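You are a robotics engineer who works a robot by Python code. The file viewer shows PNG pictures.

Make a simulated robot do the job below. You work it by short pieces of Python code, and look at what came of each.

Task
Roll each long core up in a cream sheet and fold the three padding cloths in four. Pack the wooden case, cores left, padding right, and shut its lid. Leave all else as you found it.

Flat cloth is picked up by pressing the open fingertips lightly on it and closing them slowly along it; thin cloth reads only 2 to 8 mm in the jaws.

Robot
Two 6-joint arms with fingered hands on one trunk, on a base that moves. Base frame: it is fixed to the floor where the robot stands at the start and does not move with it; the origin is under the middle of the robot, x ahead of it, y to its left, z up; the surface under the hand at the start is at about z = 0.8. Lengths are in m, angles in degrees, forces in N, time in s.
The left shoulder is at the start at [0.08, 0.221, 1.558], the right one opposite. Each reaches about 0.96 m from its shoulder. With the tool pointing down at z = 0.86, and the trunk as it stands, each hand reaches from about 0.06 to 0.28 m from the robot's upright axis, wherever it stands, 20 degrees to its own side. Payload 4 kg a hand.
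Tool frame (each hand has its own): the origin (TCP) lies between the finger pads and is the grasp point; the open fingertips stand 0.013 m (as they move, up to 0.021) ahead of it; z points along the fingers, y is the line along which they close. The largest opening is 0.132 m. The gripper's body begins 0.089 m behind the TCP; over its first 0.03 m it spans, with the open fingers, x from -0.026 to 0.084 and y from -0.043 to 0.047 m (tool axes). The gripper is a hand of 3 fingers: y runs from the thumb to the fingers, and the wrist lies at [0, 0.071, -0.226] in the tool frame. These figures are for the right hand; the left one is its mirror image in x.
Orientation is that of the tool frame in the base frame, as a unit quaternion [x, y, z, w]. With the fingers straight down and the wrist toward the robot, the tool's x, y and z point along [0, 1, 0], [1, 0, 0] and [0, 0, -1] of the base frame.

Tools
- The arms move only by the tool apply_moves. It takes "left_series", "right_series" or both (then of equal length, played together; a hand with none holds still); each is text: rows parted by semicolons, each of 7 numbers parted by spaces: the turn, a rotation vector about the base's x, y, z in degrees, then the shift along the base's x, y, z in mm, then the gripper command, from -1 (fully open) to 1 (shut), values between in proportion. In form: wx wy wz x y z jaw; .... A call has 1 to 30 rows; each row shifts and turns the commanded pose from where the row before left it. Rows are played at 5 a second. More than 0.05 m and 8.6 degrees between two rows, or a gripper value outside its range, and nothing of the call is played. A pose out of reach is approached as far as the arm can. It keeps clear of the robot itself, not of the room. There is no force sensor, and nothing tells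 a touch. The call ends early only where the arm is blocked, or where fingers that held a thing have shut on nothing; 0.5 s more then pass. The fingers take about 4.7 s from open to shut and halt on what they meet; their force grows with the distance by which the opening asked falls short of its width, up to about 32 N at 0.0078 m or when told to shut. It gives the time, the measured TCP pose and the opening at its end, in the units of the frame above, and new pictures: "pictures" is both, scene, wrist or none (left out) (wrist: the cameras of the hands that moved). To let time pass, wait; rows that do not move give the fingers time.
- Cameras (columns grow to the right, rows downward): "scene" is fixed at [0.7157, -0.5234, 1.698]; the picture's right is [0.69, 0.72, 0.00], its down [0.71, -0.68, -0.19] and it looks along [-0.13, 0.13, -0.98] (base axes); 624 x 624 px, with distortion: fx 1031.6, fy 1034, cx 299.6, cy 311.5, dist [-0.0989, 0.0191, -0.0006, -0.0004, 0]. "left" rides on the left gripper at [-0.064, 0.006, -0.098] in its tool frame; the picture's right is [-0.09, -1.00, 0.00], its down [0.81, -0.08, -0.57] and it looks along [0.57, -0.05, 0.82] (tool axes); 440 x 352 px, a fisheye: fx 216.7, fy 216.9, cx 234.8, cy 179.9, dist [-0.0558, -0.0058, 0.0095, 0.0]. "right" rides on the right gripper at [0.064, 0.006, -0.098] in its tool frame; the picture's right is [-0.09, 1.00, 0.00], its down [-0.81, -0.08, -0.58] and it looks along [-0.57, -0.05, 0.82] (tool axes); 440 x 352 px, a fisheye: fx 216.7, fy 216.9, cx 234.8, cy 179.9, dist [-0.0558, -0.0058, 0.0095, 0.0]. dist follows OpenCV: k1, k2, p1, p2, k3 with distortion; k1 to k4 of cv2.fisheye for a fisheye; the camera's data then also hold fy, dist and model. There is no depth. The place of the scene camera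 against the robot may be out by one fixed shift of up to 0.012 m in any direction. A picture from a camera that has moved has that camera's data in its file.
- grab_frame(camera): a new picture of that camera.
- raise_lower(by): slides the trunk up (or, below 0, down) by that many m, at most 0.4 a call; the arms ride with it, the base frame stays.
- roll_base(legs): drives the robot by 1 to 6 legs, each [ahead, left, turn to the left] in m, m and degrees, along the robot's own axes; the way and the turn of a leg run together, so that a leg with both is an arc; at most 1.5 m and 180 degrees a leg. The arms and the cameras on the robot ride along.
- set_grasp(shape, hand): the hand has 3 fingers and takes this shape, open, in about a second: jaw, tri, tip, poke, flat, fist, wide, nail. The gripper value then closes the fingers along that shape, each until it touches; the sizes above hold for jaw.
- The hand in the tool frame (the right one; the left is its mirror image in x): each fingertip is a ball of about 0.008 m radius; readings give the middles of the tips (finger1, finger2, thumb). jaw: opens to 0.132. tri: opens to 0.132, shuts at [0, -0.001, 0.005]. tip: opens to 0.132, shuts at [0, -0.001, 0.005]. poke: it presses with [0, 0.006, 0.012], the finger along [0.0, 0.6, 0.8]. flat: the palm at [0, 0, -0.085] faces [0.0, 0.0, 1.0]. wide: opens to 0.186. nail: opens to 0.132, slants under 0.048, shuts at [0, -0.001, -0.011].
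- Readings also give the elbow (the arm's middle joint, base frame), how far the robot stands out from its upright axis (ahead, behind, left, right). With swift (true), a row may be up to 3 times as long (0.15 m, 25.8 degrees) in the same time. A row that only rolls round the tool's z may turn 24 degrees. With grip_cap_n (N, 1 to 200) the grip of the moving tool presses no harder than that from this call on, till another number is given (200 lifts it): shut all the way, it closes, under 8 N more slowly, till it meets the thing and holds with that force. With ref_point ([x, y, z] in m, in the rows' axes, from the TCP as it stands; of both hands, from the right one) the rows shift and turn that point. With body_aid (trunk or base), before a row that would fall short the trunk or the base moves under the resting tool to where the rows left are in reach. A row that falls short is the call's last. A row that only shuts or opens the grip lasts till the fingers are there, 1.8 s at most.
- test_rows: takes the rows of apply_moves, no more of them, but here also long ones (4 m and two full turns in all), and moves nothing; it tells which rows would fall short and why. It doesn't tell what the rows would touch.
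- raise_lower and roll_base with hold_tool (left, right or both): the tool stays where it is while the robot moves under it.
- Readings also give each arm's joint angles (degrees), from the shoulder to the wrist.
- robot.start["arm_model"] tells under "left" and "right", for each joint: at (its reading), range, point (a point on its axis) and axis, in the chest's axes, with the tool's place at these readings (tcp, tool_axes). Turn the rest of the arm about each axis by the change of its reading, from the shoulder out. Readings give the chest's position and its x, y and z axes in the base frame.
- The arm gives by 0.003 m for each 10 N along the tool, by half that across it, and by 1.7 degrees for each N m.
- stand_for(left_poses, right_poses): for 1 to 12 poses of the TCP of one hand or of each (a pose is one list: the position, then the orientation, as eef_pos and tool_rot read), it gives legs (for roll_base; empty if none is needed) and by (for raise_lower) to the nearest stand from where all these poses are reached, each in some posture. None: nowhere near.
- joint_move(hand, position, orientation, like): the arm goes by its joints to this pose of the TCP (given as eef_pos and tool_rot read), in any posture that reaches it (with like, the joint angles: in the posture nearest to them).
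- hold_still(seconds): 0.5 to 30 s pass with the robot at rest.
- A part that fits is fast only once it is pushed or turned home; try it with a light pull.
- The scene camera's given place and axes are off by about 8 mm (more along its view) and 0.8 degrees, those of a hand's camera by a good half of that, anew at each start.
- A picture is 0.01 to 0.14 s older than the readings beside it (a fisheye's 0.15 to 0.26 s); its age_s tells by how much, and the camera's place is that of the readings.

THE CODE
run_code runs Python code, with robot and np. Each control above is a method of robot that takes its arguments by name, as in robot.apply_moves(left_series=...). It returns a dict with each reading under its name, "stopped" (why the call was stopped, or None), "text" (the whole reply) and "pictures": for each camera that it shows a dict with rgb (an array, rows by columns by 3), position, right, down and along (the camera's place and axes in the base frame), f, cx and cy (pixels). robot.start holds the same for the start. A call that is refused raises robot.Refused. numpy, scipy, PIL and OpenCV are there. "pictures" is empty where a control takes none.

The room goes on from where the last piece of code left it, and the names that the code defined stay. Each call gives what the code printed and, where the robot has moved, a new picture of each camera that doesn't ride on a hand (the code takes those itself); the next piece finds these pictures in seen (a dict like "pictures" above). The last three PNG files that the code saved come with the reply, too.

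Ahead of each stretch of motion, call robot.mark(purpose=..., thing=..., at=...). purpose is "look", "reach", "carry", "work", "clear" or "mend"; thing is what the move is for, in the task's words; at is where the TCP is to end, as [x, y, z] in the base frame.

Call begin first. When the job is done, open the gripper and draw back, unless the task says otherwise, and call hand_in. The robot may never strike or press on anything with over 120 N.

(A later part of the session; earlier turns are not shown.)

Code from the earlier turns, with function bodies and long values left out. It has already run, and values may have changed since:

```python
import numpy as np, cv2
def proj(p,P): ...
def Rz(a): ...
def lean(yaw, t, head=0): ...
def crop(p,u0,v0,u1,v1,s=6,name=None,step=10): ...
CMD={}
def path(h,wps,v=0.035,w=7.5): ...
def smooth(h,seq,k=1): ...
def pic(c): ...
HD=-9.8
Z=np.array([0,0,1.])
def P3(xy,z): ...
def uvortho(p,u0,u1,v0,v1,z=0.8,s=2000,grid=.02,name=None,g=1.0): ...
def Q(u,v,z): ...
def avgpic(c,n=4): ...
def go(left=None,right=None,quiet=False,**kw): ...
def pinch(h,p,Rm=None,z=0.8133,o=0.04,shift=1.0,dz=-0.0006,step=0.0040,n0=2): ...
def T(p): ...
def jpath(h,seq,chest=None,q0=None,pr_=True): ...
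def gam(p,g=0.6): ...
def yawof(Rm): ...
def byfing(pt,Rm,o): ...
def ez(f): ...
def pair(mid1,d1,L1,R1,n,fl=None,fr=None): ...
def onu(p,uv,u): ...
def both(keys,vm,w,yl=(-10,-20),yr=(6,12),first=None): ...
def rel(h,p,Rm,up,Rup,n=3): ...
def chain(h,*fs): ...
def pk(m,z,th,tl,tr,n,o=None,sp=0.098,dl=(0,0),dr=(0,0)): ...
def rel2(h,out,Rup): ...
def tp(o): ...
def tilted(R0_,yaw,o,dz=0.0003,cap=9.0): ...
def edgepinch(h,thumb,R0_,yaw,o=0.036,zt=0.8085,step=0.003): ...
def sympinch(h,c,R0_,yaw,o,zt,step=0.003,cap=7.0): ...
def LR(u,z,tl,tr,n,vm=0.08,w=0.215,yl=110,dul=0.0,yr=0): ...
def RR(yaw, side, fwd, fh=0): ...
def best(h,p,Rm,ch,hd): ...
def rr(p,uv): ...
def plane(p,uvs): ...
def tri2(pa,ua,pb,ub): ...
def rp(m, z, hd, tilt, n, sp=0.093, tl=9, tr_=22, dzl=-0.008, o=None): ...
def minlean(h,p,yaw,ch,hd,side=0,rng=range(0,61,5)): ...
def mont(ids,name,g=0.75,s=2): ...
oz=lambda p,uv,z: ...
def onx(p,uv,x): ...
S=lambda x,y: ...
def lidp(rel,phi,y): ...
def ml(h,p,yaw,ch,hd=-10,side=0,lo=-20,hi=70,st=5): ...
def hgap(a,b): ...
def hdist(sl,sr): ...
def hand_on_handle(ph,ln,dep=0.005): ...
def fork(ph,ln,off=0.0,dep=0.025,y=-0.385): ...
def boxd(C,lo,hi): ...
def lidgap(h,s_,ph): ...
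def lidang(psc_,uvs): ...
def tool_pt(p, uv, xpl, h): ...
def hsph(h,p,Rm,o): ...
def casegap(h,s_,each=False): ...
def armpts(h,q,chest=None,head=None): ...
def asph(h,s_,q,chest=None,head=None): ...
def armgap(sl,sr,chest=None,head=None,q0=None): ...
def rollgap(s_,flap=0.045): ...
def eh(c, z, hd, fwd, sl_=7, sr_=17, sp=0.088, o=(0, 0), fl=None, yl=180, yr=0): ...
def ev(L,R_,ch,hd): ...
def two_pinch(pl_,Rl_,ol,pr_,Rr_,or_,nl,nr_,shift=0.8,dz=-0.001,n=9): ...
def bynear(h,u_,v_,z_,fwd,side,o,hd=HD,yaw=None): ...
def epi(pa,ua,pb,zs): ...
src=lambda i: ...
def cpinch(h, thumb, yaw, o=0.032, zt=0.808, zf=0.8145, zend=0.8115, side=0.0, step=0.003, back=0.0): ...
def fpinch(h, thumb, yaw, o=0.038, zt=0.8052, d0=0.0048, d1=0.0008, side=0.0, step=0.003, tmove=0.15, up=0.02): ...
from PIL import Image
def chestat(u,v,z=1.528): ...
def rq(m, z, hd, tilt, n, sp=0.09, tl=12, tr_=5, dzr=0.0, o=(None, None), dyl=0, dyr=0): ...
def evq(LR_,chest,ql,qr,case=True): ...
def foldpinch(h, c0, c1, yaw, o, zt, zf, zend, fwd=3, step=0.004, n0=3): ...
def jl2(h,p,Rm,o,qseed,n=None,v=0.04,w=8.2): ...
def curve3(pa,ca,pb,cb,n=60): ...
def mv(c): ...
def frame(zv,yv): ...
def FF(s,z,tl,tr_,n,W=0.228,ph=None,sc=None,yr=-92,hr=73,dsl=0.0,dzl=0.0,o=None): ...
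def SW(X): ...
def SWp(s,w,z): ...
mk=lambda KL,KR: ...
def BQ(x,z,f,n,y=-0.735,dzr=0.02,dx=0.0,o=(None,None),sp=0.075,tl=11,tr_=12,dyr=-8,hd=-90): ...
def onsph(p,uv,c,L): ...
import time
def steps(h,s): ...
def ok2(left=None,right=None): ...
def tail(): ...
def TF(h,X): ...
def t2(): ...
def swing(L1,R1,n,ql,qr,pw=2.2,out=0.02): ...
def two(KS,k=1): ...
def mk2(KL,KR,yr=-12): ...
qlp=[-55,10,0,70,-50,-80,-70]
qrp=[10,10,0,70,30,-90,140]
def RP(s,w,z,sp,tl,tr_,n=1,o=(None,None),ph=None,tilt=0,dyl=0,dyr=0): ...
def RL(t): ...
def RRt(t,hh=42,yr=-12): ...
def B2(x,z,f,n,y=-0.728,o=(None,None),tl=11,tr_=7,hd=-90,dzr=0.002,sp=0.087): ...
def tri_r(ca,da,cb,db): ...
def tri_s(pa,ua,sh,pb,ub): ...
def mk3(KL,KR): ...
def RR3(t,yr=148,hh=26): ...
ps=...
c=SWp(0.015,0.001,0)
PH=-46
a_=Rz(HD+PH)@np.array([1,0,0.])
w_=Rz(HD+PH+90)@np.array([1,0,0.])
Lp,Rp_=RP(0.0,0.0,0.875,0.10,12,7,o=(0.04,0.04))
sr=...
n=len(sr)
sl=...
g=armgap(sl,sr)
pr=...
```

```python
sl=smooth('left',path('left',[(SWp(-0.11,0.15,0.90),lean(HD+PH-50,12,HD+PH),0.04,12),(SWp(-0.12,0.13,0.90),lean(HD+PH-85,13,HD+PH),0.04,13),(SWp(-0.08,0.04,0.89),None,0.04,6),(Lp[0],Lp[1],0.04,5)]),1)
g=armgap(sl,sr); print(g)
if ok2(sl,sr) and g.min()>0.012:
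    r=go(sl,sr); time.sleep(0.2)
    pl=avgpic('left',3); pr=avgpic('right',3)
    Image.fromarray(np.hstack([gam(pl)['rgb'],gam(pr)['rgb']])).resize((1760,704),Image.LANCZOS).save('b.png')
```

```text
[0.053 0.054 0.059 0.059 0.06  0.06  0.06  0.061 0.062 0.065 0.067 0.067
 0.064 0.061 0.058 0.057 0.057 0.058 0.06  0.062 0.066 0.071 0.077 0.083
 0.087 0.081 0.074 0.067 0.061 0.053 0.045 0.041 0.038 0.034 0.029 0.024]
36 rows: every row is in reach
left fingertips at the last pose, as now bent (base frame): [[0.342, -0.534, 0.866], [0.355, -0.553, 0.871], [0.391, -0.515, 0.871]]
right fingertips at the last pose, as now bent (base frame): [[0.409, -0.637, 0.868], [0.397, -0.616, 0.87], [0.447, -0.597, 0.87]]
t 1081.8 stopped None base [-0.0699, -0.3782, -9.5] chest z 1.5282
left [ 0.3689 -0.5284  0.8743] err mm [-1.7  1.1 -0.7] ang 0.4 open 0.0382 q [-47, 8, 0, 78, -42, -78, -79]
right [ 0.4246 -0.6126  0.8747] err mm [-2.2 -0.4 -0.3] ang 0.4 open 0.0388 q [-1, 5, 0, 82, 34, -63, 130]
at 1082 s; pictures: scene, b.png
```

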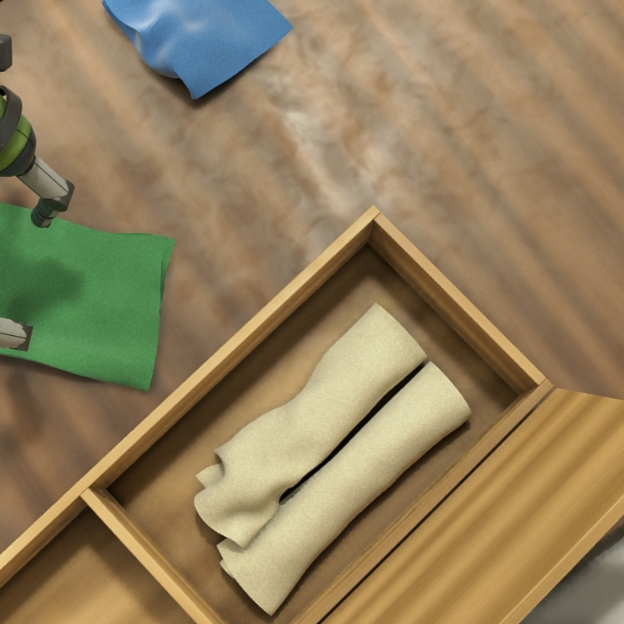

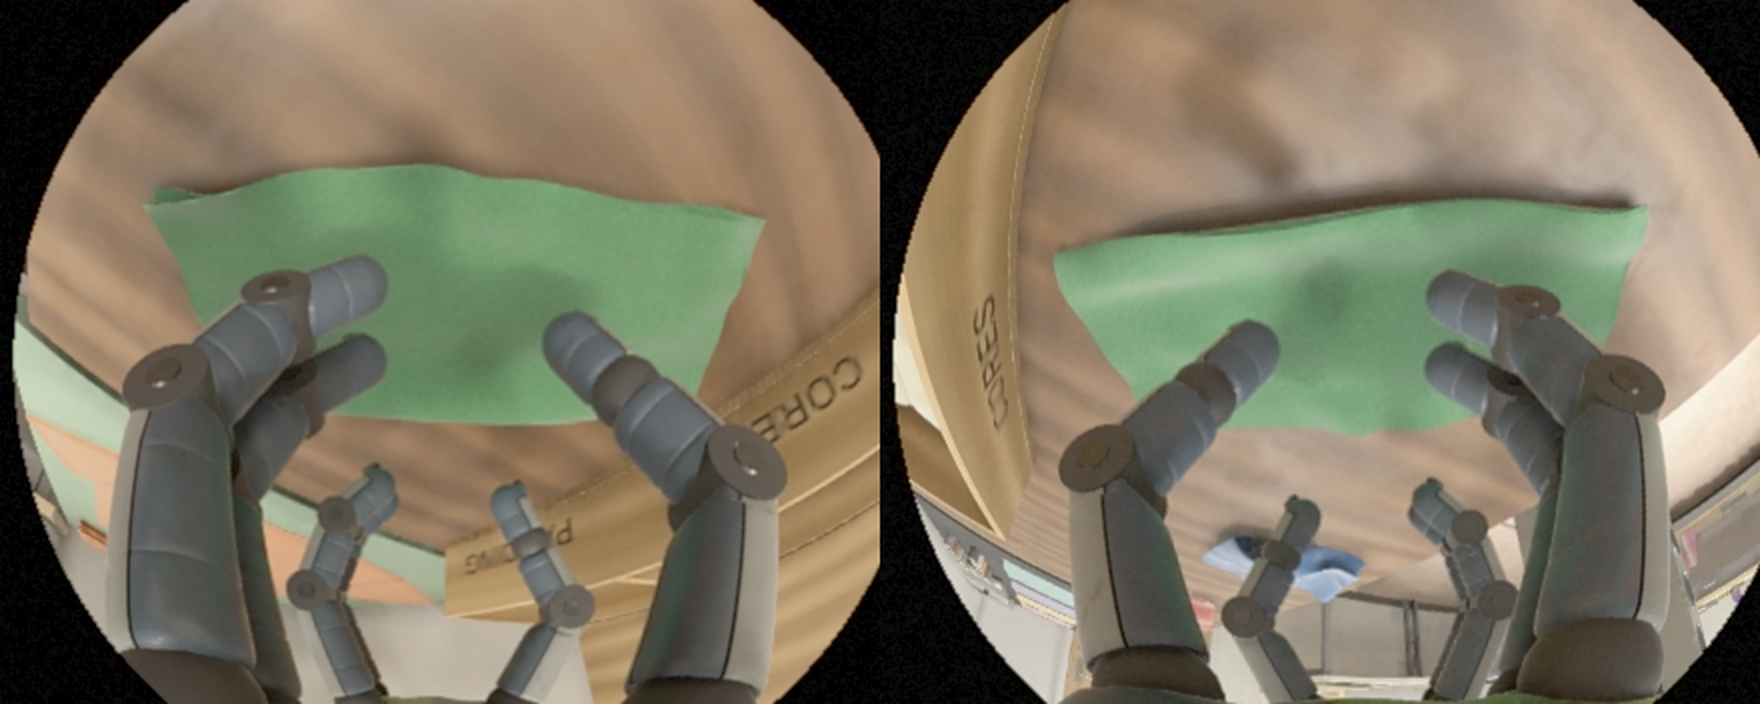

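```python
A=[SW(oz(pl,uv,0.805)) for uv in [(75,99),(383,110),(220,82),(250,212)]]; print(A)
B=[SW(oz(pr,uv,0.808)) for uv in [(87,128),(383,103),(250,105),(235,216)]]; print(B)
wl=(A[0][1]+A[1][1])/2; wr=(B[0][1]+B[1][1])/2; print(wl,wr)
wm=float(np.clip((wl+wr)/2,-0.006,0.006))
Lp,Rp_=RP(-0.003,wm+0.001,0.8122,0.085,10.5,5.5)
sl=chain('left',lambda:pinch('left',Lp[0],Lp[1],z=0.8137,o=0.042,shift=0.1,step=0.0035,n0=4))
sr=chain('right',lambda:pinch('right',Rp_[0],Rp_[1],z=0.8132,o=0.042,shift=0.1,step=0.0035,n0=4))
print(armgap(sl,sr).min())
if ok2(sl,sr):
    r=go(sl,sr,grip_cap_n=18)
    pl=avgpic('left',3); pr=avgpic('right',3)
    Image.fromarray(np.hstack([gam(pl)['rgb'],gam(pr)['rgb']])).resize((1760,704),Image.LANCZOS).save('b.png')
```

```text
[array([-0.069, -0.154,  0.805]), array([-0.08 ,  0.132,  0.805]), array([-0.077, -0.015,  0.805]), array([0.082, 0.028, 0.805])]
[array([0.065, 0.138, 0.808]), array([ 0.065, -0.141,  0.808]), array([ 0.06 , -0.016,  0.808]), array([-0.072,  0.008,  0.808])]
-0.010999999999999996 -0.0014999999999999875
0.011
21 rows: every row is in reach
left fingertips at the last pose, as now bent (base frame): [[0.338, -0.542, 0.804], [0.35, -0.562, 0.808], [0.39, -0.52, 0.808]]
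right fingertips at the last pose, as now bent (base frame): [[0.397, -0.633, 0.805], [0.383, -0.613, 0.807], [0.437, -0.591, 0.808]]
t 1086.5 stopped None base [-0.0699, -0.3782, -9.5] chest z 1.5283
left [ 0.3663 -0.5366  0.8154] err mm [-1.   0.6  2.3] ang 0.1 open 0.0098 q [-48, 13, 0, 61, -43, -71, -71]
right [ 0.4143 -0.6079  0.8141] err mm [-0.8 -0.4  1.5] ang 0.2 open 0.0133 q [-2, 5, 0, 71, 37, -53, 123]
at 1087 s; pictures: scene, b.png
```

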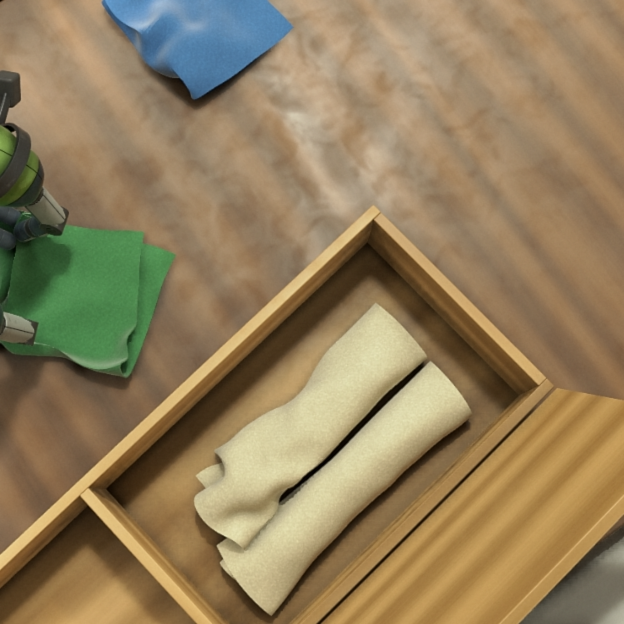

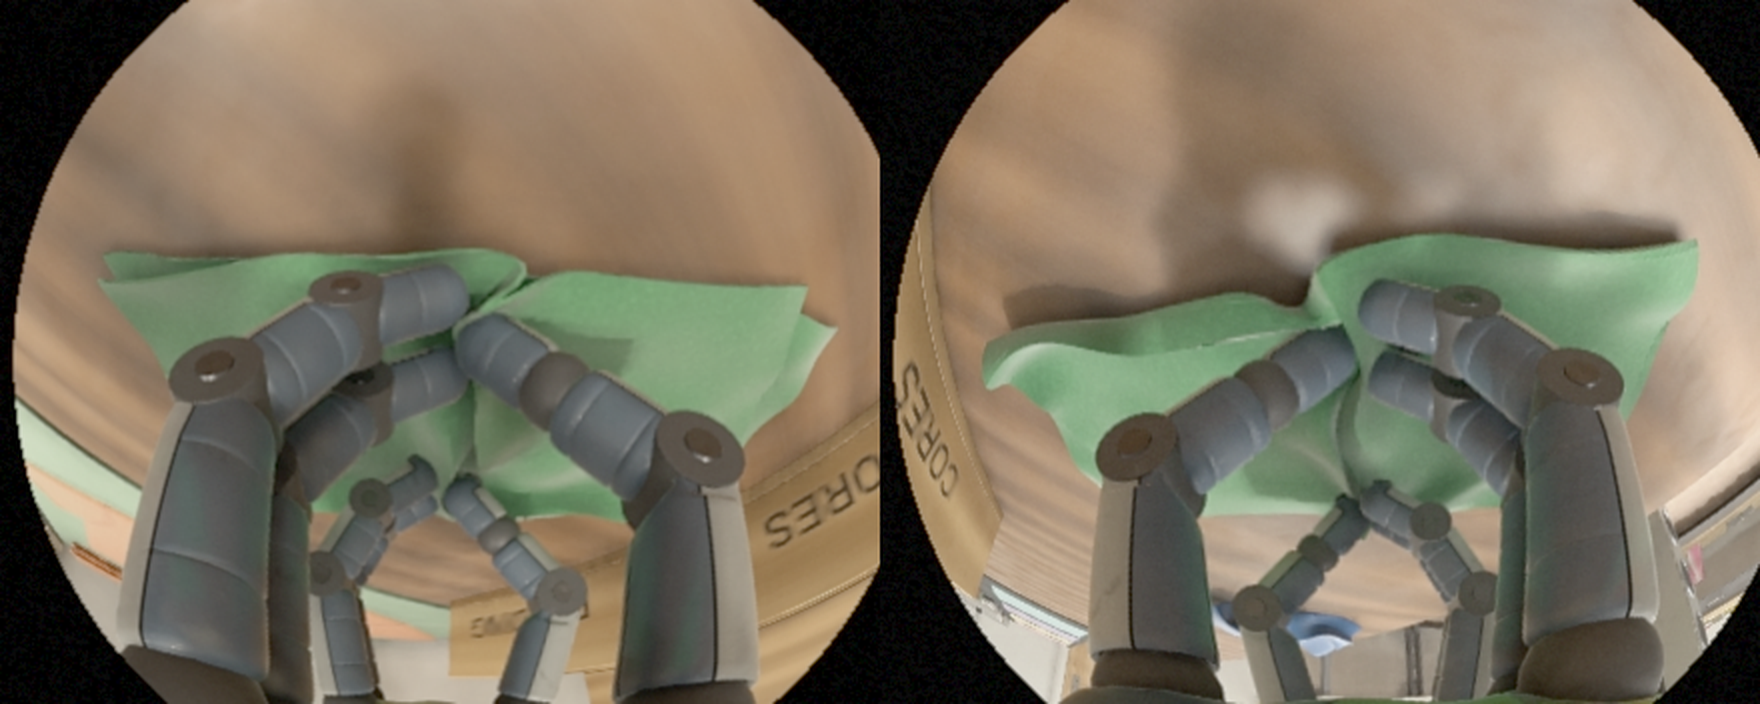

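```python
pl0,pr0=CMD['left'][0],CMD['right'][0]
sl=path('left',[(pl0+0.008*Z,None,None,2),(P3(pl0,0.842),None,None,4)]); sr=path('right',[(pr0+0.010*Z,None,None,2),(P3(pr0,0.856),None,None,4)])
robot.mark(purpose='work',thing='second fold of the green padding cloth',at=sr[-1][0].tolist())
if ok2(sl,sr):
    r=go(sl,sr); time.sleep(0.2)
    pl=avgpic('left',4); pr=avgpic('right',4); ps=avgpic('scene',2)
    crop(gam(pl,.55),60,80,420,270,3,'a.png',step=20); crop(gam(pr,.55),50,80,410,280,3,'b.png',step=20)
```

```text
6 rows: every row is in reach
left fingertips at the last pose, as now bent (base frame): [[0.353, -0.531, 0.836], [0.368, -0.549, 0.84], [0.372, -0.532, 0.841]]
right fingertips at the last pose, as now bent (base frame): [[0.412, -0.623, 0.852], [0.398, -0.603, 0.852], [0.42, -0.604, 0.855]]
t 1088.2 stopped None base [-0.0699, -0.3782, -9.5] chest z 1.5282
left [ 0.3652 -0.536   0.8412] err mm [-2.1  1.2 -0.8] ang 0.3 open 0.0061 q [-48, 11, 0, 68, -42, -75, -75]
right [ 0.4124 -0.6082  0.8545] err mm [-2.7 -0.7 -1.5] ang 0.1 open 0.0122 q [-2, 3, 0, 81, 34, -59, 128]
at 1088 s; pictures: scene, a.png, b.png
```

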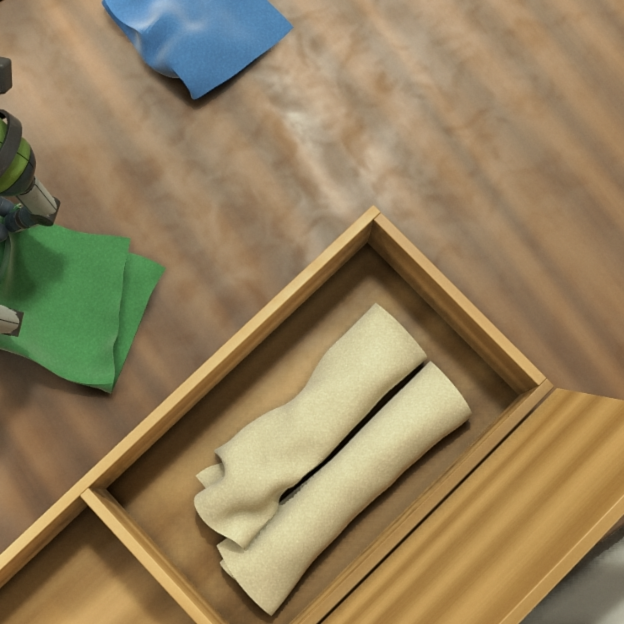

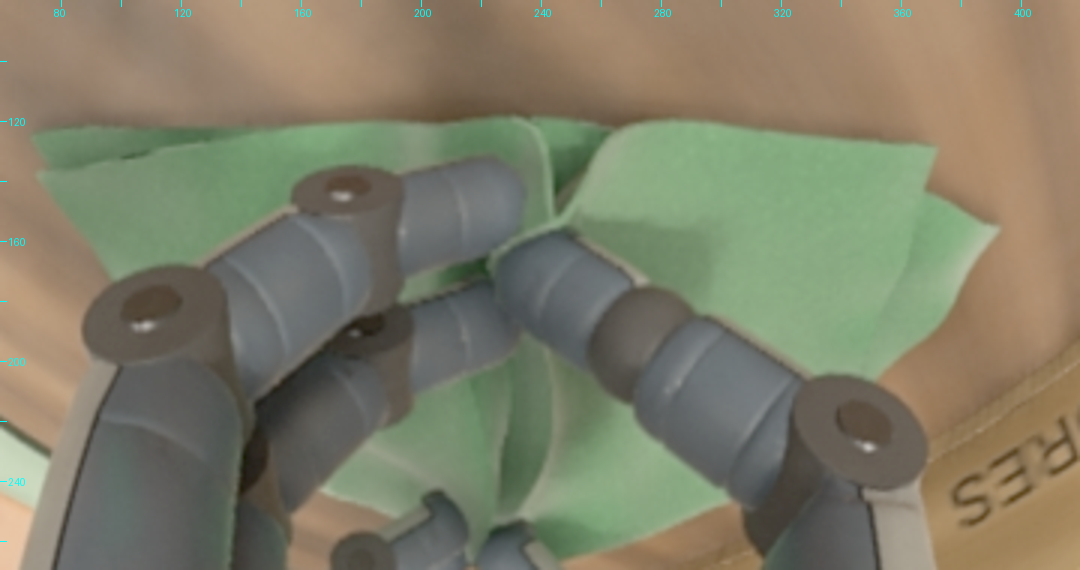

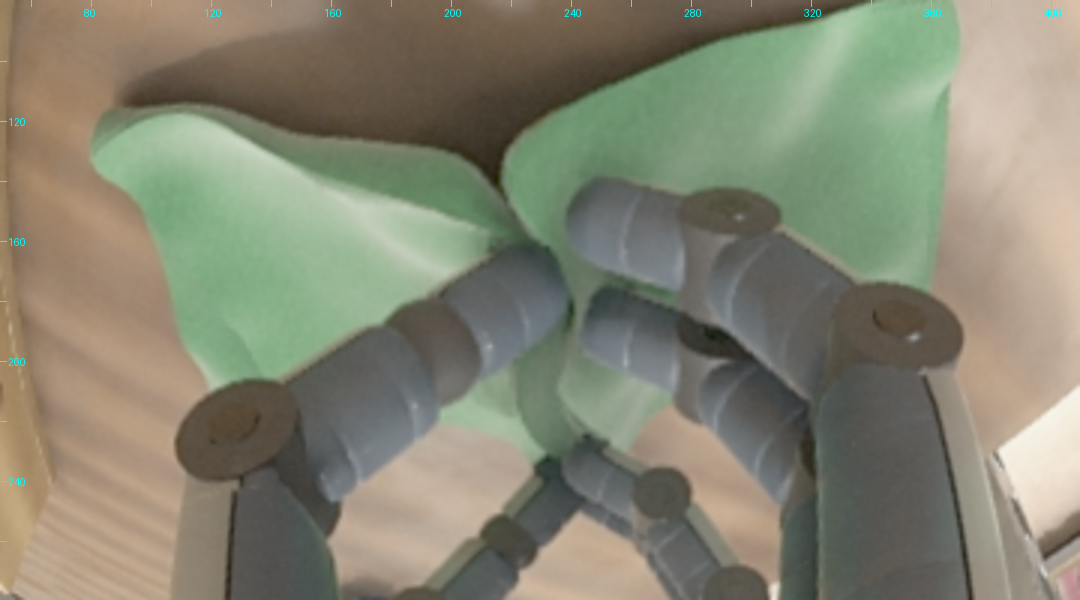

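```python
pl0,Rl0,_=CMD['left']; pr0,Rr0,_=CMD['right']
sl=path('left',[(P3(pl0,0.832),None,0.0,2),(None,None,0.03,4),(P3(pl0-0.022*a_,0.885),lean(HD+PH-90,14,HD+PH),0.06,5)]); sr=path('right',[(None,None,None,6),(P3(pr0+0.004*a_,0.876),None,None,5)])
print(armgap(sl,sr).min())
if ok2(sl,sr):
    r=go(sl,sr); time.sleep(0.2)
    pl=avgpic('left',4); pr=avgpic('right',4); ps=avgpic('scene',2)
    crop(gam(pl,.55),60,50,420,270,3,'a.png',step=20); crop(gam(pr,.55),50,60,410,280,3,'b.png',step=20)
```

```text
0.013
11 rows: every row is in reach
left fingertips at the last pose, as now bent (base frame): [[0.342, -0.513, 0.878], [0.356, -0.531, 0.884], [0.358, -0.515, 0.883]]
right fingertips at the last pose, as now bent (base frame): [[0.414, -0.627, 0.871], [0.401, -0.607, 0.872], [0.422, -0.608, 0.875]]
t 1091.8 stopped None base [-0.0699, -0.3782, -9.5] chest z 1.5282
left [ 0.353  -0.5177  0.8842] err mm [-1.9  1.3 -0.8] ang 0.4 open 0.0592 q [-48, 3, 0, 84, -42, -79, -78]
right [ 0.4163 -0.6113  0.8745] err mm [-1.  -0.5 -1.5] ang 0.1 open 0.0122 q [-1, 3, 0, 84, 34, -62, 130]
at 1092 s; pictures: scene, a.png, b.png
```

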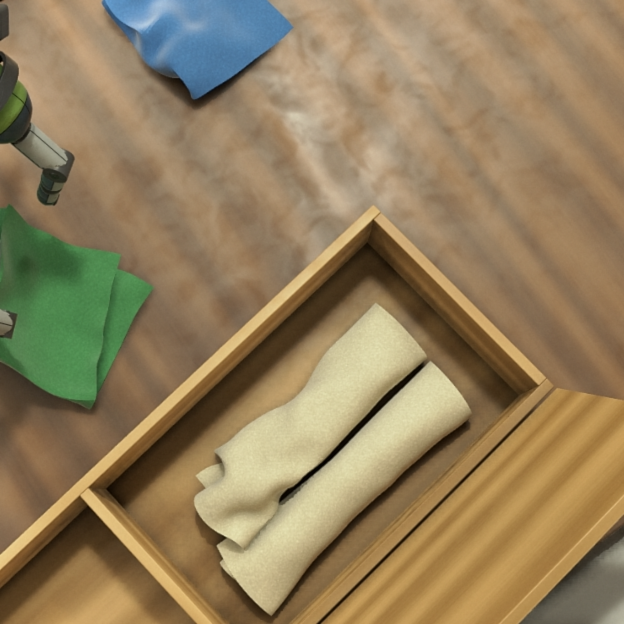

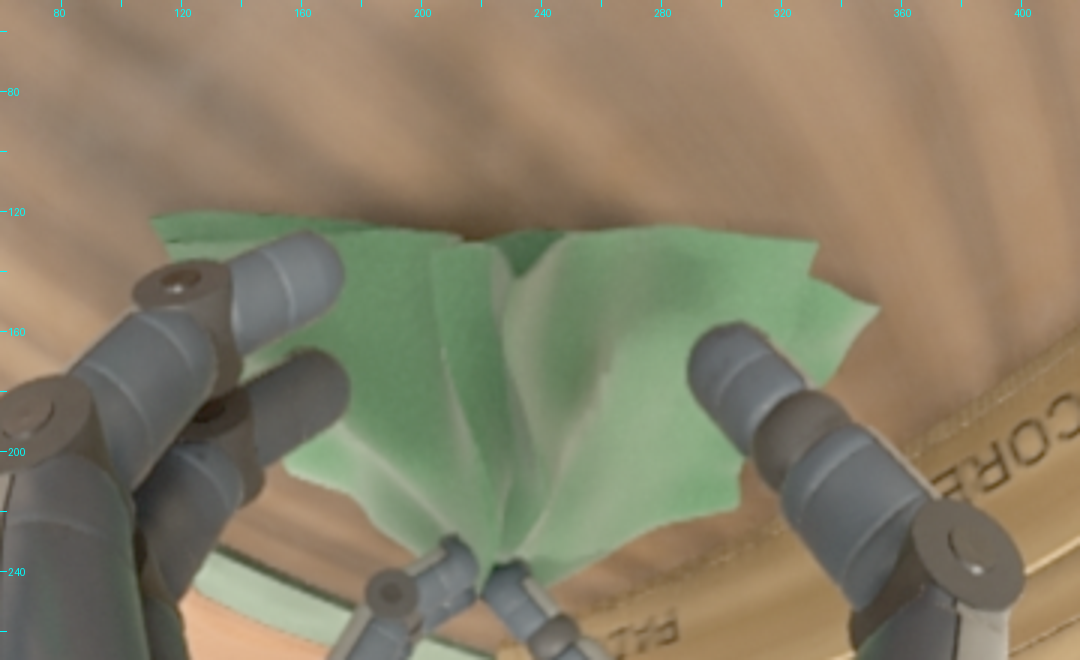

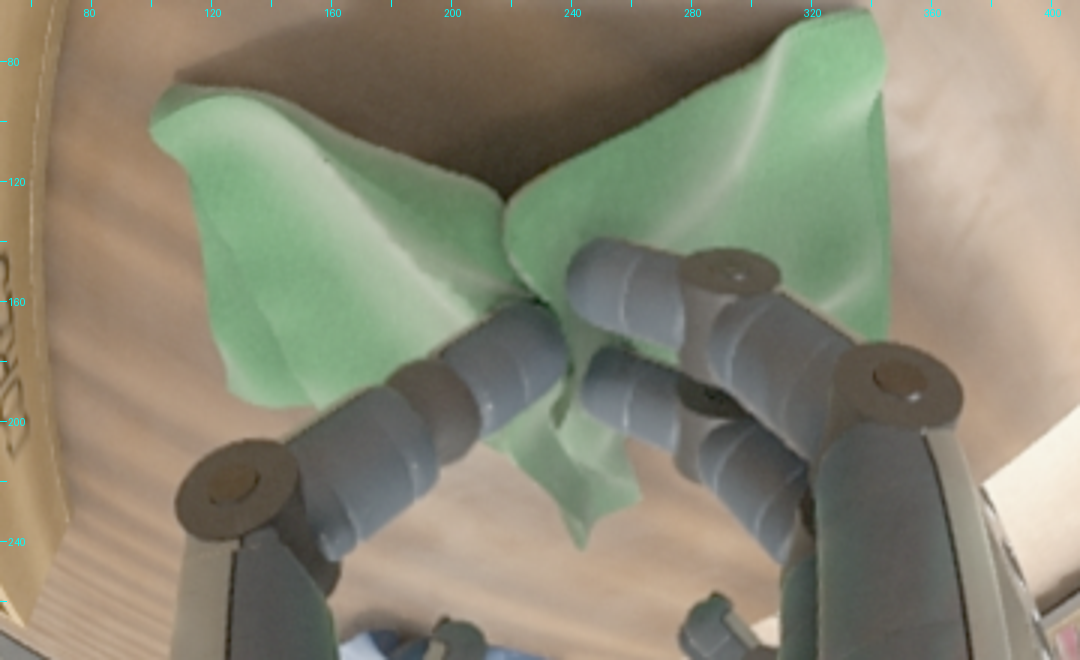

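```python
print('open corner bottom/top',SW(oz(pl,(110,121.5),0.803)),SW(oz(pl,(115,131),0.806)))
print('open edge',[SW(oz(pl,uv,0.803)) for uv in [(150,121),(190,126)]],'closed corner',SW(oz(pl,(155,205),0.81)),SW(oz(pr,(350,66),0.81)),SW(oz(pr,(322,66),0.812)))
print('end edge',[SW(oz(pr,uv,0.804)) for uv in [(353,90),(355,130),(356,170)]])
A=[uvortho(p,0.28,0.62,-0.68,-0.34,z=0.805,s=2000,grid=.02,g=0.7) for p in (pl,pr)]; Image.fromarray(np.hstack(A)).save('o.png')
```

```text
open corner bottom/top [-0.047 -0.134  0.803] [-0.037 -0.129  0.806]
open edge [array([-0.046, -0.088,  0.803]), array([-0.042, -0.049,  0.803])] closed corner [ 0.083 -0.105  0.81 ] [ 0.091 -0.104  0.81 ] [ 0.089 -0.078  0.812]
end edge [array([ 0.068, -0.113,  0.804]), array([ 0.028, -0.122,  0.804]), array([-0.021, -0.136,  0.804])]
at 1092 s; pictures: o.png
```

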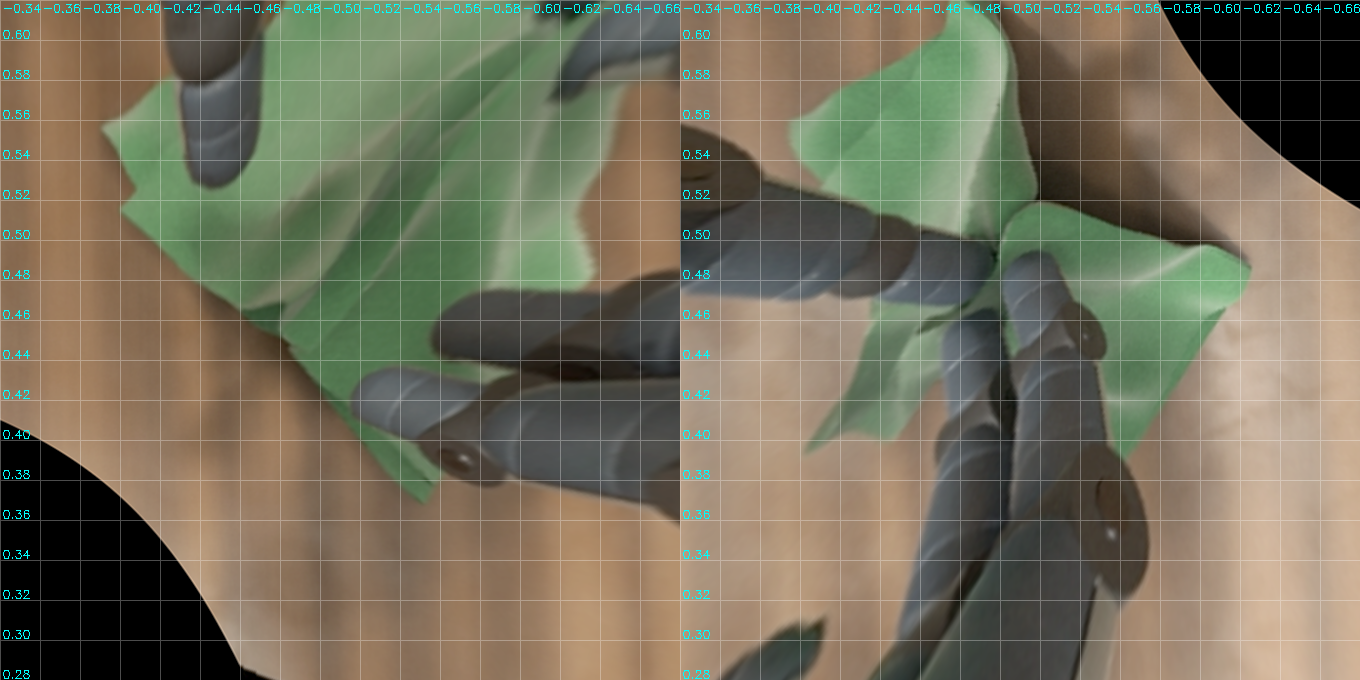

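```python
pr0,Rr0,_=CMD['right']; pl0,Rl0,_=CMD['left']
RPc=lean(HD+PH+8,10,HD+PH+98)
sr=smooth('right',path('right',[(P3(pr0+0.012*w_,0.835),None,None,4),(None,None,0.04,5),(P3(pr0+0.008*w_,0.885),None,0.045,3),(SWp(0.085,-0.075,0.885),lean(HD+PH-40,8,HD+PH+120),0.04,7),(SWp(0.07,-0.095,0.865),RPc,0.036,7)]),1)
sl=smooth('left',path('left',[(SWp(-0.13,0.03,0.93),lean(HD+PH-90,32,HD+PH),0.05,8)]),1)
g=armgap(sl,sr); print(g.min()); _=jpath('right',sr[-1:]); _=jpath('left',sl[-1:])
robot.mark(purpose='mend',thing='green padding cloth',at=sr[-1][0].tolist())
if ok2(sl,sr) and g.min()>0.012:
    r=go(sl,sr); time.sleep(0.2)
    pl=avgpic('left',3); pr=avgpic('right',3)
    Image.fromarray(np.hstack([gam(pl)['rgb'],gam(pr)['rgb']])).resize((1760,704),Image.LANCZOS).save('b.png')
    A=[uvortho(p,0.32,0.60,-0.68,-0.40,z=0.807,s=2400,grid=.02,g=0.7) for p in (pl,pr)]; Image.fromarray(np.hstack(A)).save('o.png')
```

```text
0.05
[ 0.47  -0.611  0.865] [11, 10, 0, 73, 27, -115, 28] 0.000
[ 0.421 -0.38   0.93 ] [-40, -15, 0, 106, -42, -62, -73] 0.000
26 rows: every row is in reach
left fingertips at the last pose, as now bent (base frame): [[0.313, -0.461, 0.917], [0.325, -0.477, 0.93], [0.382, -0.425, 0.925]]
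right fingertips at the last pose, as now bent (base frame): [[0.373, -0.682, 0.863], [0.356, -0.698, 0.858], [0.353, -0.677, 0.864]]
t 1097.6 stopped None base [-0.0699, -0.3782, -9.5] chest z 1.5283
left [ 0.3489 -0.445   0.9284] err mm [-1.5  1.5 -1.6] ang 0.3 open 0.0492 q [-41, -16, 0, 106, -43, -62, -73]
right [ 0.3575 -0.6819  0.864 ] err mm [-1.9  0.3 -1. ] ang 0.2 open 0.0372 q [11, 8, 0, 76, 27, -115, 28]
at 1098 s; pictures: scene, b.png, o.png
```

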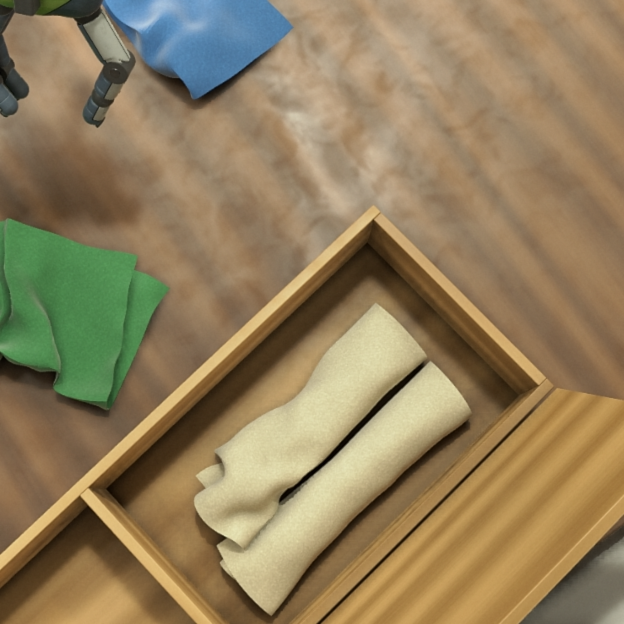

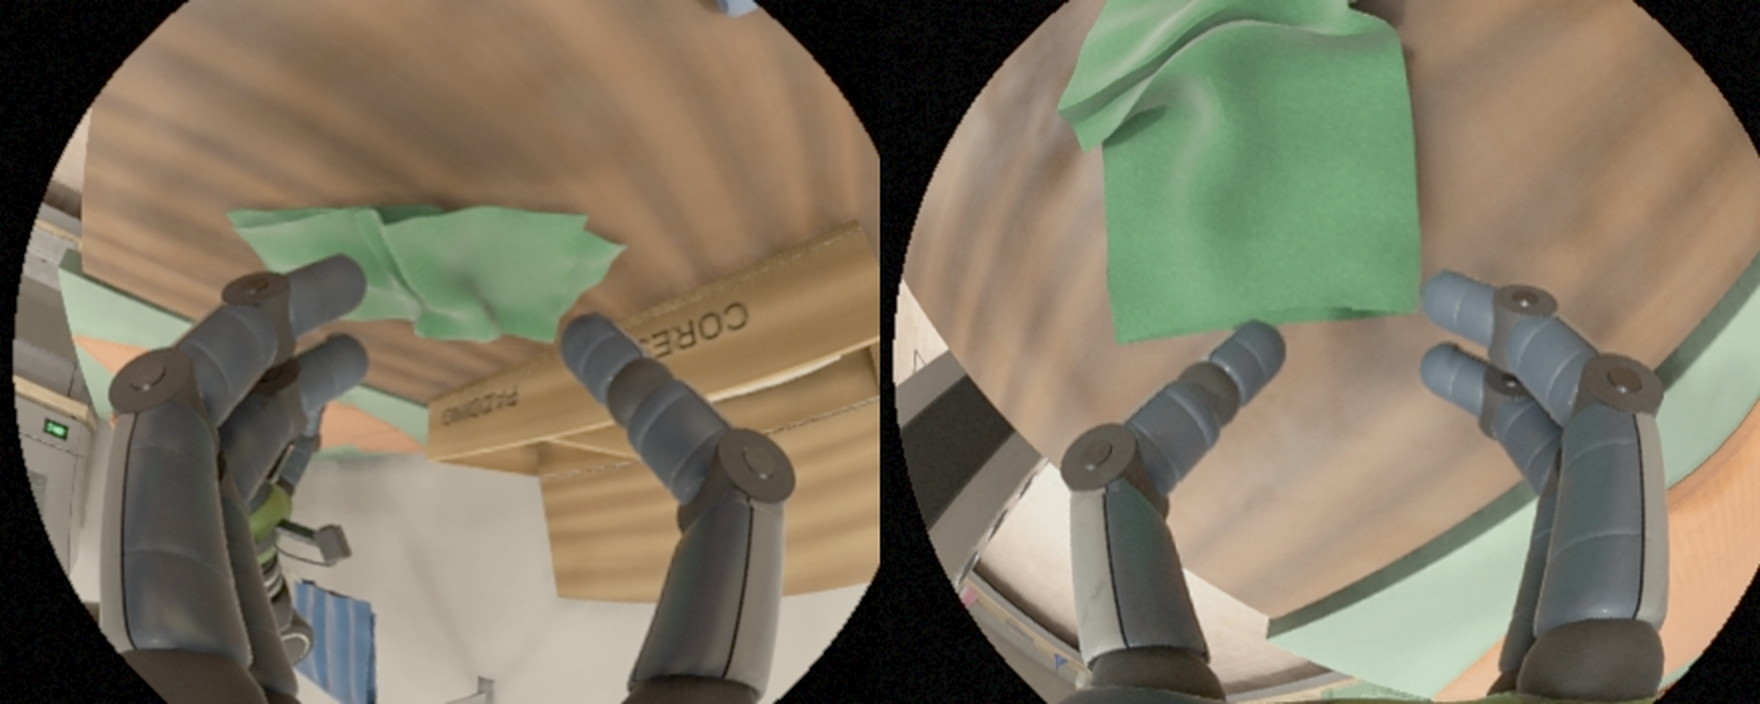

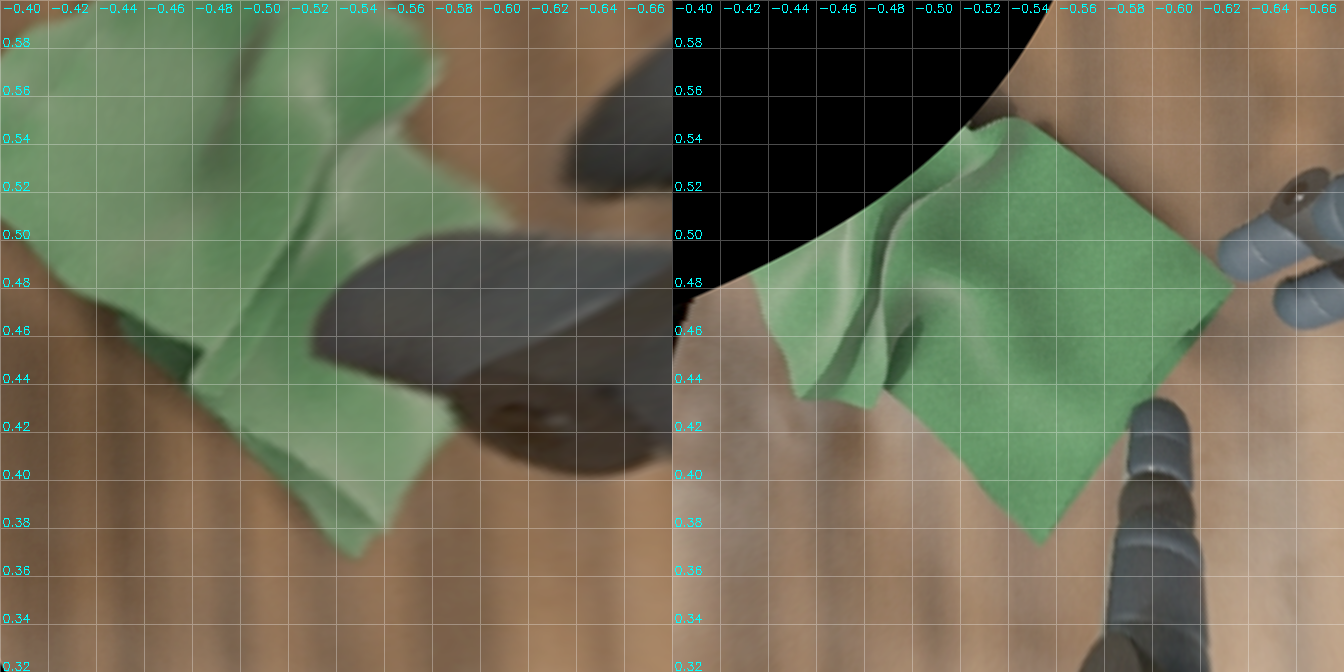

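```python
Cc=Q(0.480,-0.633,0); e_l=Rz(HD+51.5)@np.array([1,0,0.]); e_o=Rz(HD-38.5)@np.array([1,0,0.])
pP=Cc+0.021*e_l-0.012*e_o; Rp=lean(HD-38.5,5,HD+51.5)
sr=chain('right',lambda:pinch('right',P3(pP,0.813),Rp,z=0.813,o=0.030,shift=0.55,step=0.003,n0=4))
sr+=chain('right',lambda:(CMD.__setitem__('right',list(sr[-1])),path('right',[(sr[-1][0]+0.010*Z,None,None,2),(sr[-1][0]+0.035*Z,lean(HD-45,10,HD+45),None,3)]))[1])
_=jpath('right',sr[3:9:2]+sr[-1:])
robot.mark(purpose='reach',thing='green padding cloth',at=P3(pP,0.813).tolist())
if ok2(None,sr):
    r=go(None,sr,grip_cap_n=18); time.sleep(0.2)
    pl=avgpic('left',3); pr=avgpic('right',3)
    Image.fromarray(np.hstack([gam(pl)['rgb'],gam(pr)['rgb']])).resize((1760,704),Image.LANCZOS).save('b.png')
```

```text
[ 0.484 -0.609  0.817] [8, 16, 0, 56, 23, -106, 28] 0.000
[ 0.484 -0.609  0.813] [8, 17, 0, 55, 23, -105, 28] 0.000
[ 0.484 -0.61   0.813] [8, 17, 0, 55, 23, -105, 28] 0.000
[ 0.49  -0.614  0.847] [12, 12, 0, 67, 30, -108, 32] 0.000
24 rows: every row is in reach
right fingertips at the last pose, as now bent (base frame): [[0.402, -0.704, 0.843], [0.383, -0.717, 0.839], [0.361, -0.666, 0.842]]
t 1103.8 stopped None base [-0.0699, -0.3782, -9.5] chest z 1.5282
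left [ 0.3489 -0.4449  0.9285] err mm [-1.5  1.6 -1.5] ang 0.3 open 0.0492 q [-41, -16, 0, 106, -43, -62, -73]
right [ 0.3762 -0.6887  0.8466] err mm [-1.9 -0.4 -0.8] ang 0.3 open 0.0068 q [12, 11, 0, 69, 30, -109, 32]
at 1104 s; pictures: scene, b.png
```

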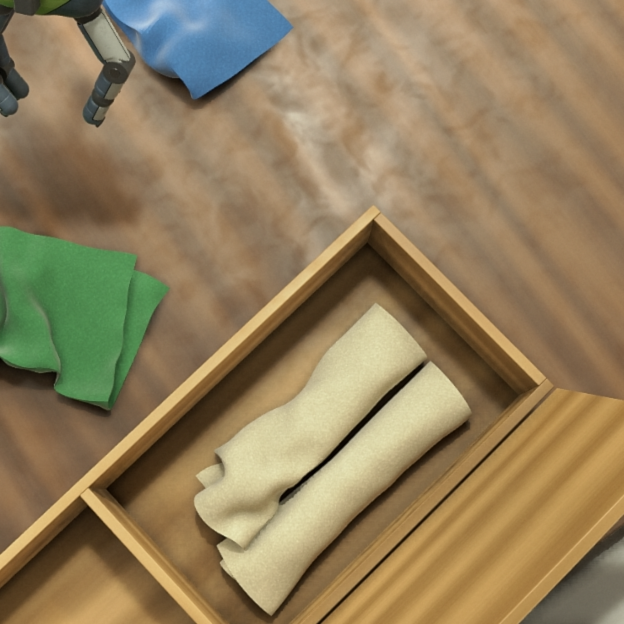

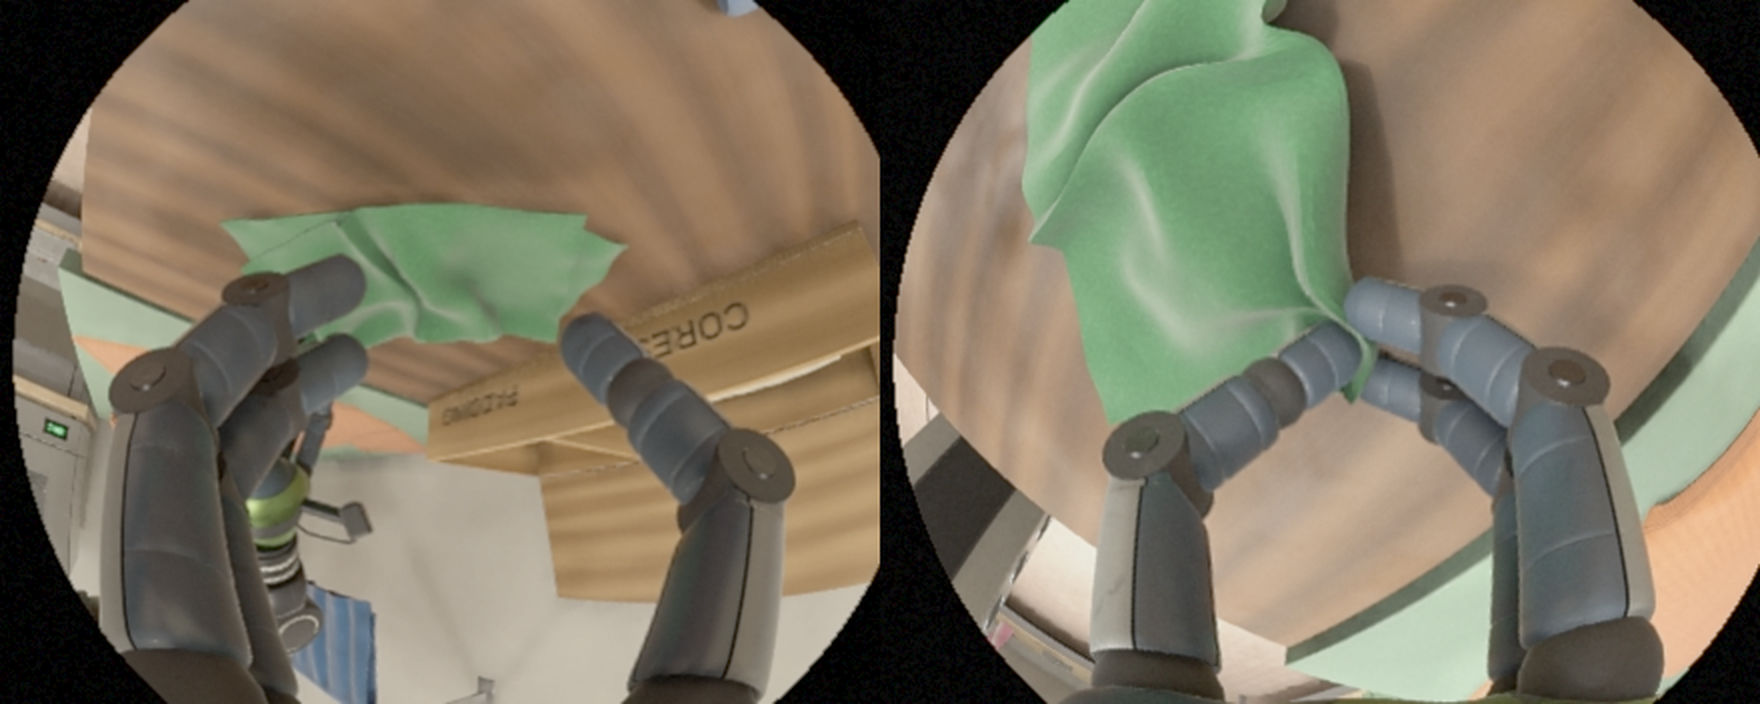

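```python
pH=Q(0.56,-0.47,1.17); RH=lean(HD-128,8,HD-20)
sr=smooth('right',path('right',[(Q(0.50,-0.58,0.93),lean(HD-75,16,HD+15),None,5),(Q(0.535,-0.51,1.07),lean(HD-108,14,HD),None,6),(pH,RH,None,5)]),1)
RLv=lean(HD-40-90,78,HD-40); pLv=Q(0.46,-0.365,1.05)
sl=smooth('left',path('left',[(Q(0.42,-0.34,0.99),lean(HD-133,55,HD-43),0.05,7),(pLv,RLv,0.05,9)]),1)
g=armgap(sl,sr); print(g.min()); _=jpath('right',sr[::5]); _=jpath('left',sl[::3])
robot.mark(purpose='work',thing='green padding cloth',at=pH.tolist())
if ok2(sl,sr) and g.min()>0.012:
    r=go(sl,sr); robot.hold_still(seconds=1.5)
    pl=avgpic('left',3); pr=avgpic('right',3); ps=pic('scene')
    Image.fromarray(np.hstack([gam(pl)['rgb'],gam(pr)['rgb']])).resize((1760,704),Image.LANCZOS).save('b.png')
```

```text
0.143
[ 0.492 -0.607  0.864] [12, 10, 0, 73, 33, -107, 39] 0.000
[ 0.506 -0.568  0.953] [7, 1, 0, 98, 44, -96, 73] 0.000
[ 0.535 -0.511  1.069] [-3, 4, 0, 113, 36, -87, 115] 0.000
[ 0.56 -0.47  1.17] [-12, 17, 0, 116, 21, -95, 147] 0.000
[ 0.421 -0.375  0.939] [-40, -17, 0, 107, -43, -60, -71] 0.000
[ 0.421 -0.357  0.964] [-37, -23, 0, 112, -47, -50, -63] 0.000
[ 0.421 -0.342  0.99 ] [-33, -28, 0, 114, -53, -41, -52] 0.000
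[ 0.433 -0.348  1.01 ] [-33, -28, 0, 113, -61, -37, -40] 0.000
[ 0.447 -0.357  1.03 ] [-33, -27, 0, 111, -72, -34, -25] 0.000
[ 0.46  -0.365  1.05 ] [-34, -26, 0, 109, -83, -34, -10] 0.000
16 rows: every row is in reach
left fingertips at the last pose, as now bent (base frame): [[0.366, -0.46, 1.036], [0.369, -0.464, 1.059], [0.418, -0.418, 1.048]]
right fingertips at the last pose, as now bent (base frame): [[0.473, -0.573, 1.167], [0.457, -0.556, 1.163], [0.475, -0.555, 1.168]]
t 1108.5 stopped None base [-0.0699, -0.3782, -9.5] chest z 1.5282
left [ 0.389  -0.4362  1.0492] err mm [-2.2  1.8 -0.8] ang 0.4 open 0.0492 q [-34, -27, 0, 110, -85, -34, -8]
right [ 0.4704 -0.5597  1.1679] err mm [-1.4 -1.2 -2.1] ang 0.5 open 0.0067 q [-12, 17, 0, 117, 21, -95, 147]
at 1110 s; pictures: scene, b.png
```

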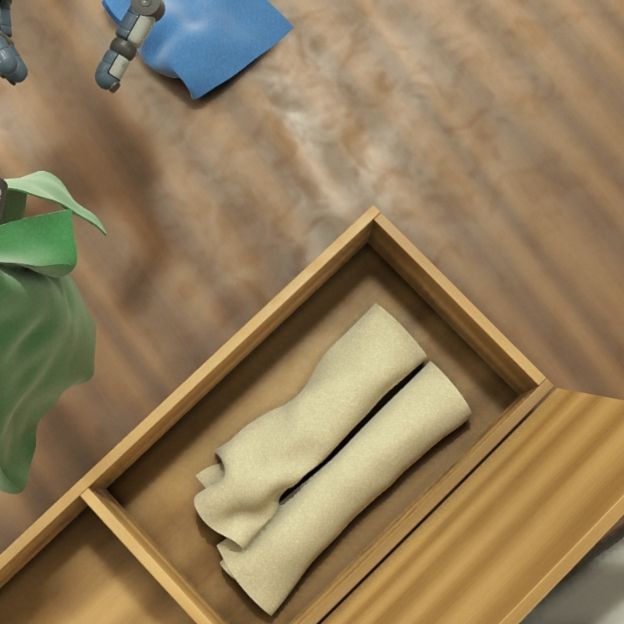

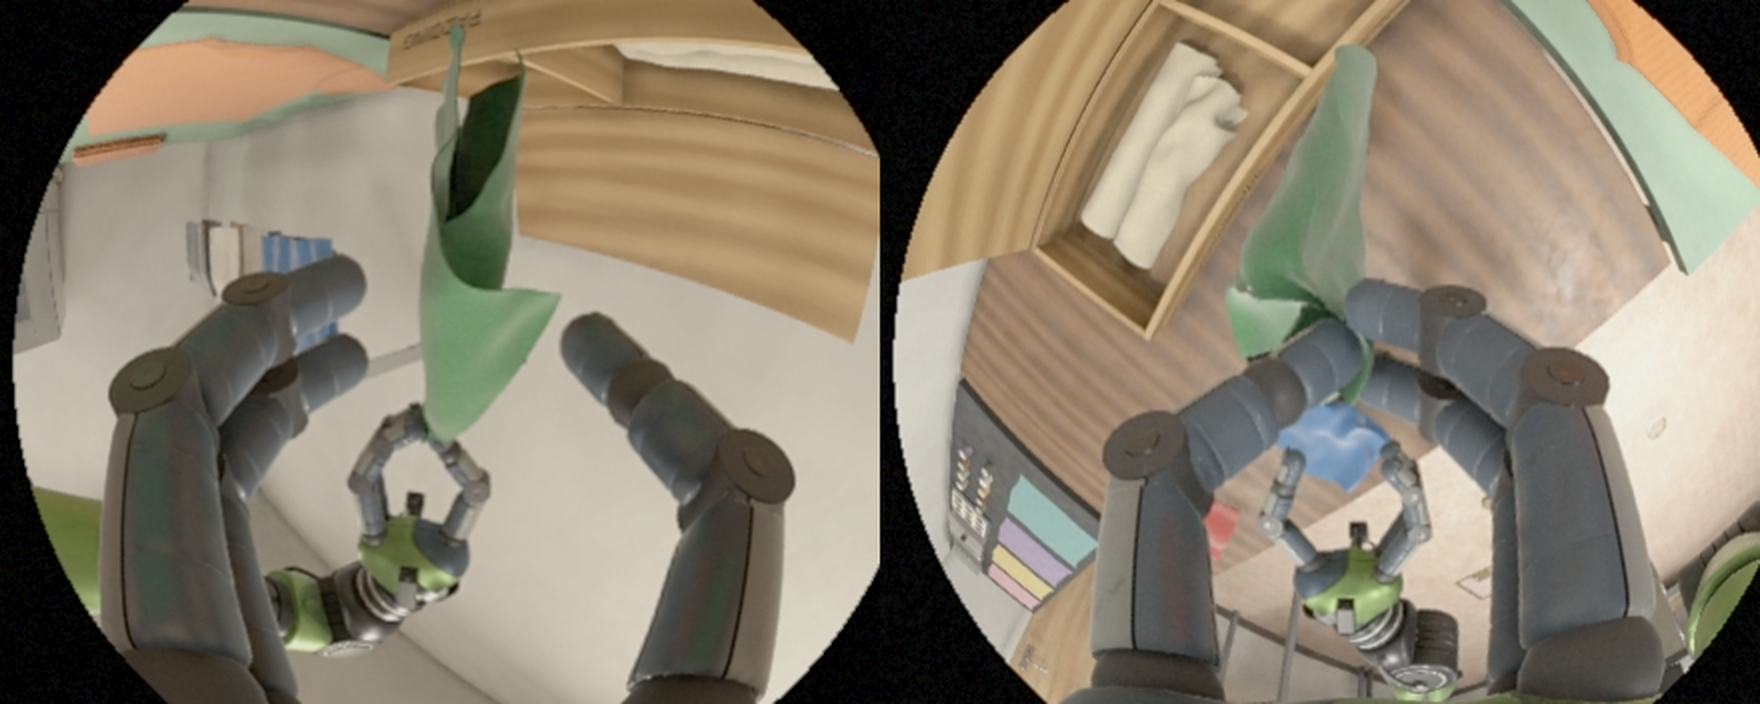

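```python
crop(gam(pl,.55),195,0,300,230,5,'a.png'); crop(gam(ps,.5),0,150,130,310,6,'c.png'); crop(gam(pr,.55),160,120,260,200,8,'b.png')
X,e=tri2(pl,(280,147),ps,(106,234)); g=CMD['right'][0]; print(T(X).round(3),e,np.linalg.norm(X-g),proj(pr,X))
for z in (1.04,1.06,1.08,1.10): Y=oz(ps,(72,209),z); print(T(Y).round(3),round(float(np.linalg.norm(Y-g)),3),proj(pl,Y).round(0),proj(pr,Y).round(0))
```

```text
[ 0.582 -0.401  1.06 ] 0.0006034252061203801 0.13150148073551116 [177.74033758 154.48956111]
[ 0.549 -0.412  1.04 ] 0.143 [257. 129.] [208. 161.]
[ 0.557 -0.411  1.06 ] 0.125 [259. 148.] [200. 164.]
[ 0.564 -0.411  1.08 ] 0.108 [261. 165.] [191. 167.]
[ 0.572 -0.41   1.1  ] 0.093 [263. 180.] [180. 171.]
at 1110 s; pictures: a.png, c.png, b.png
```

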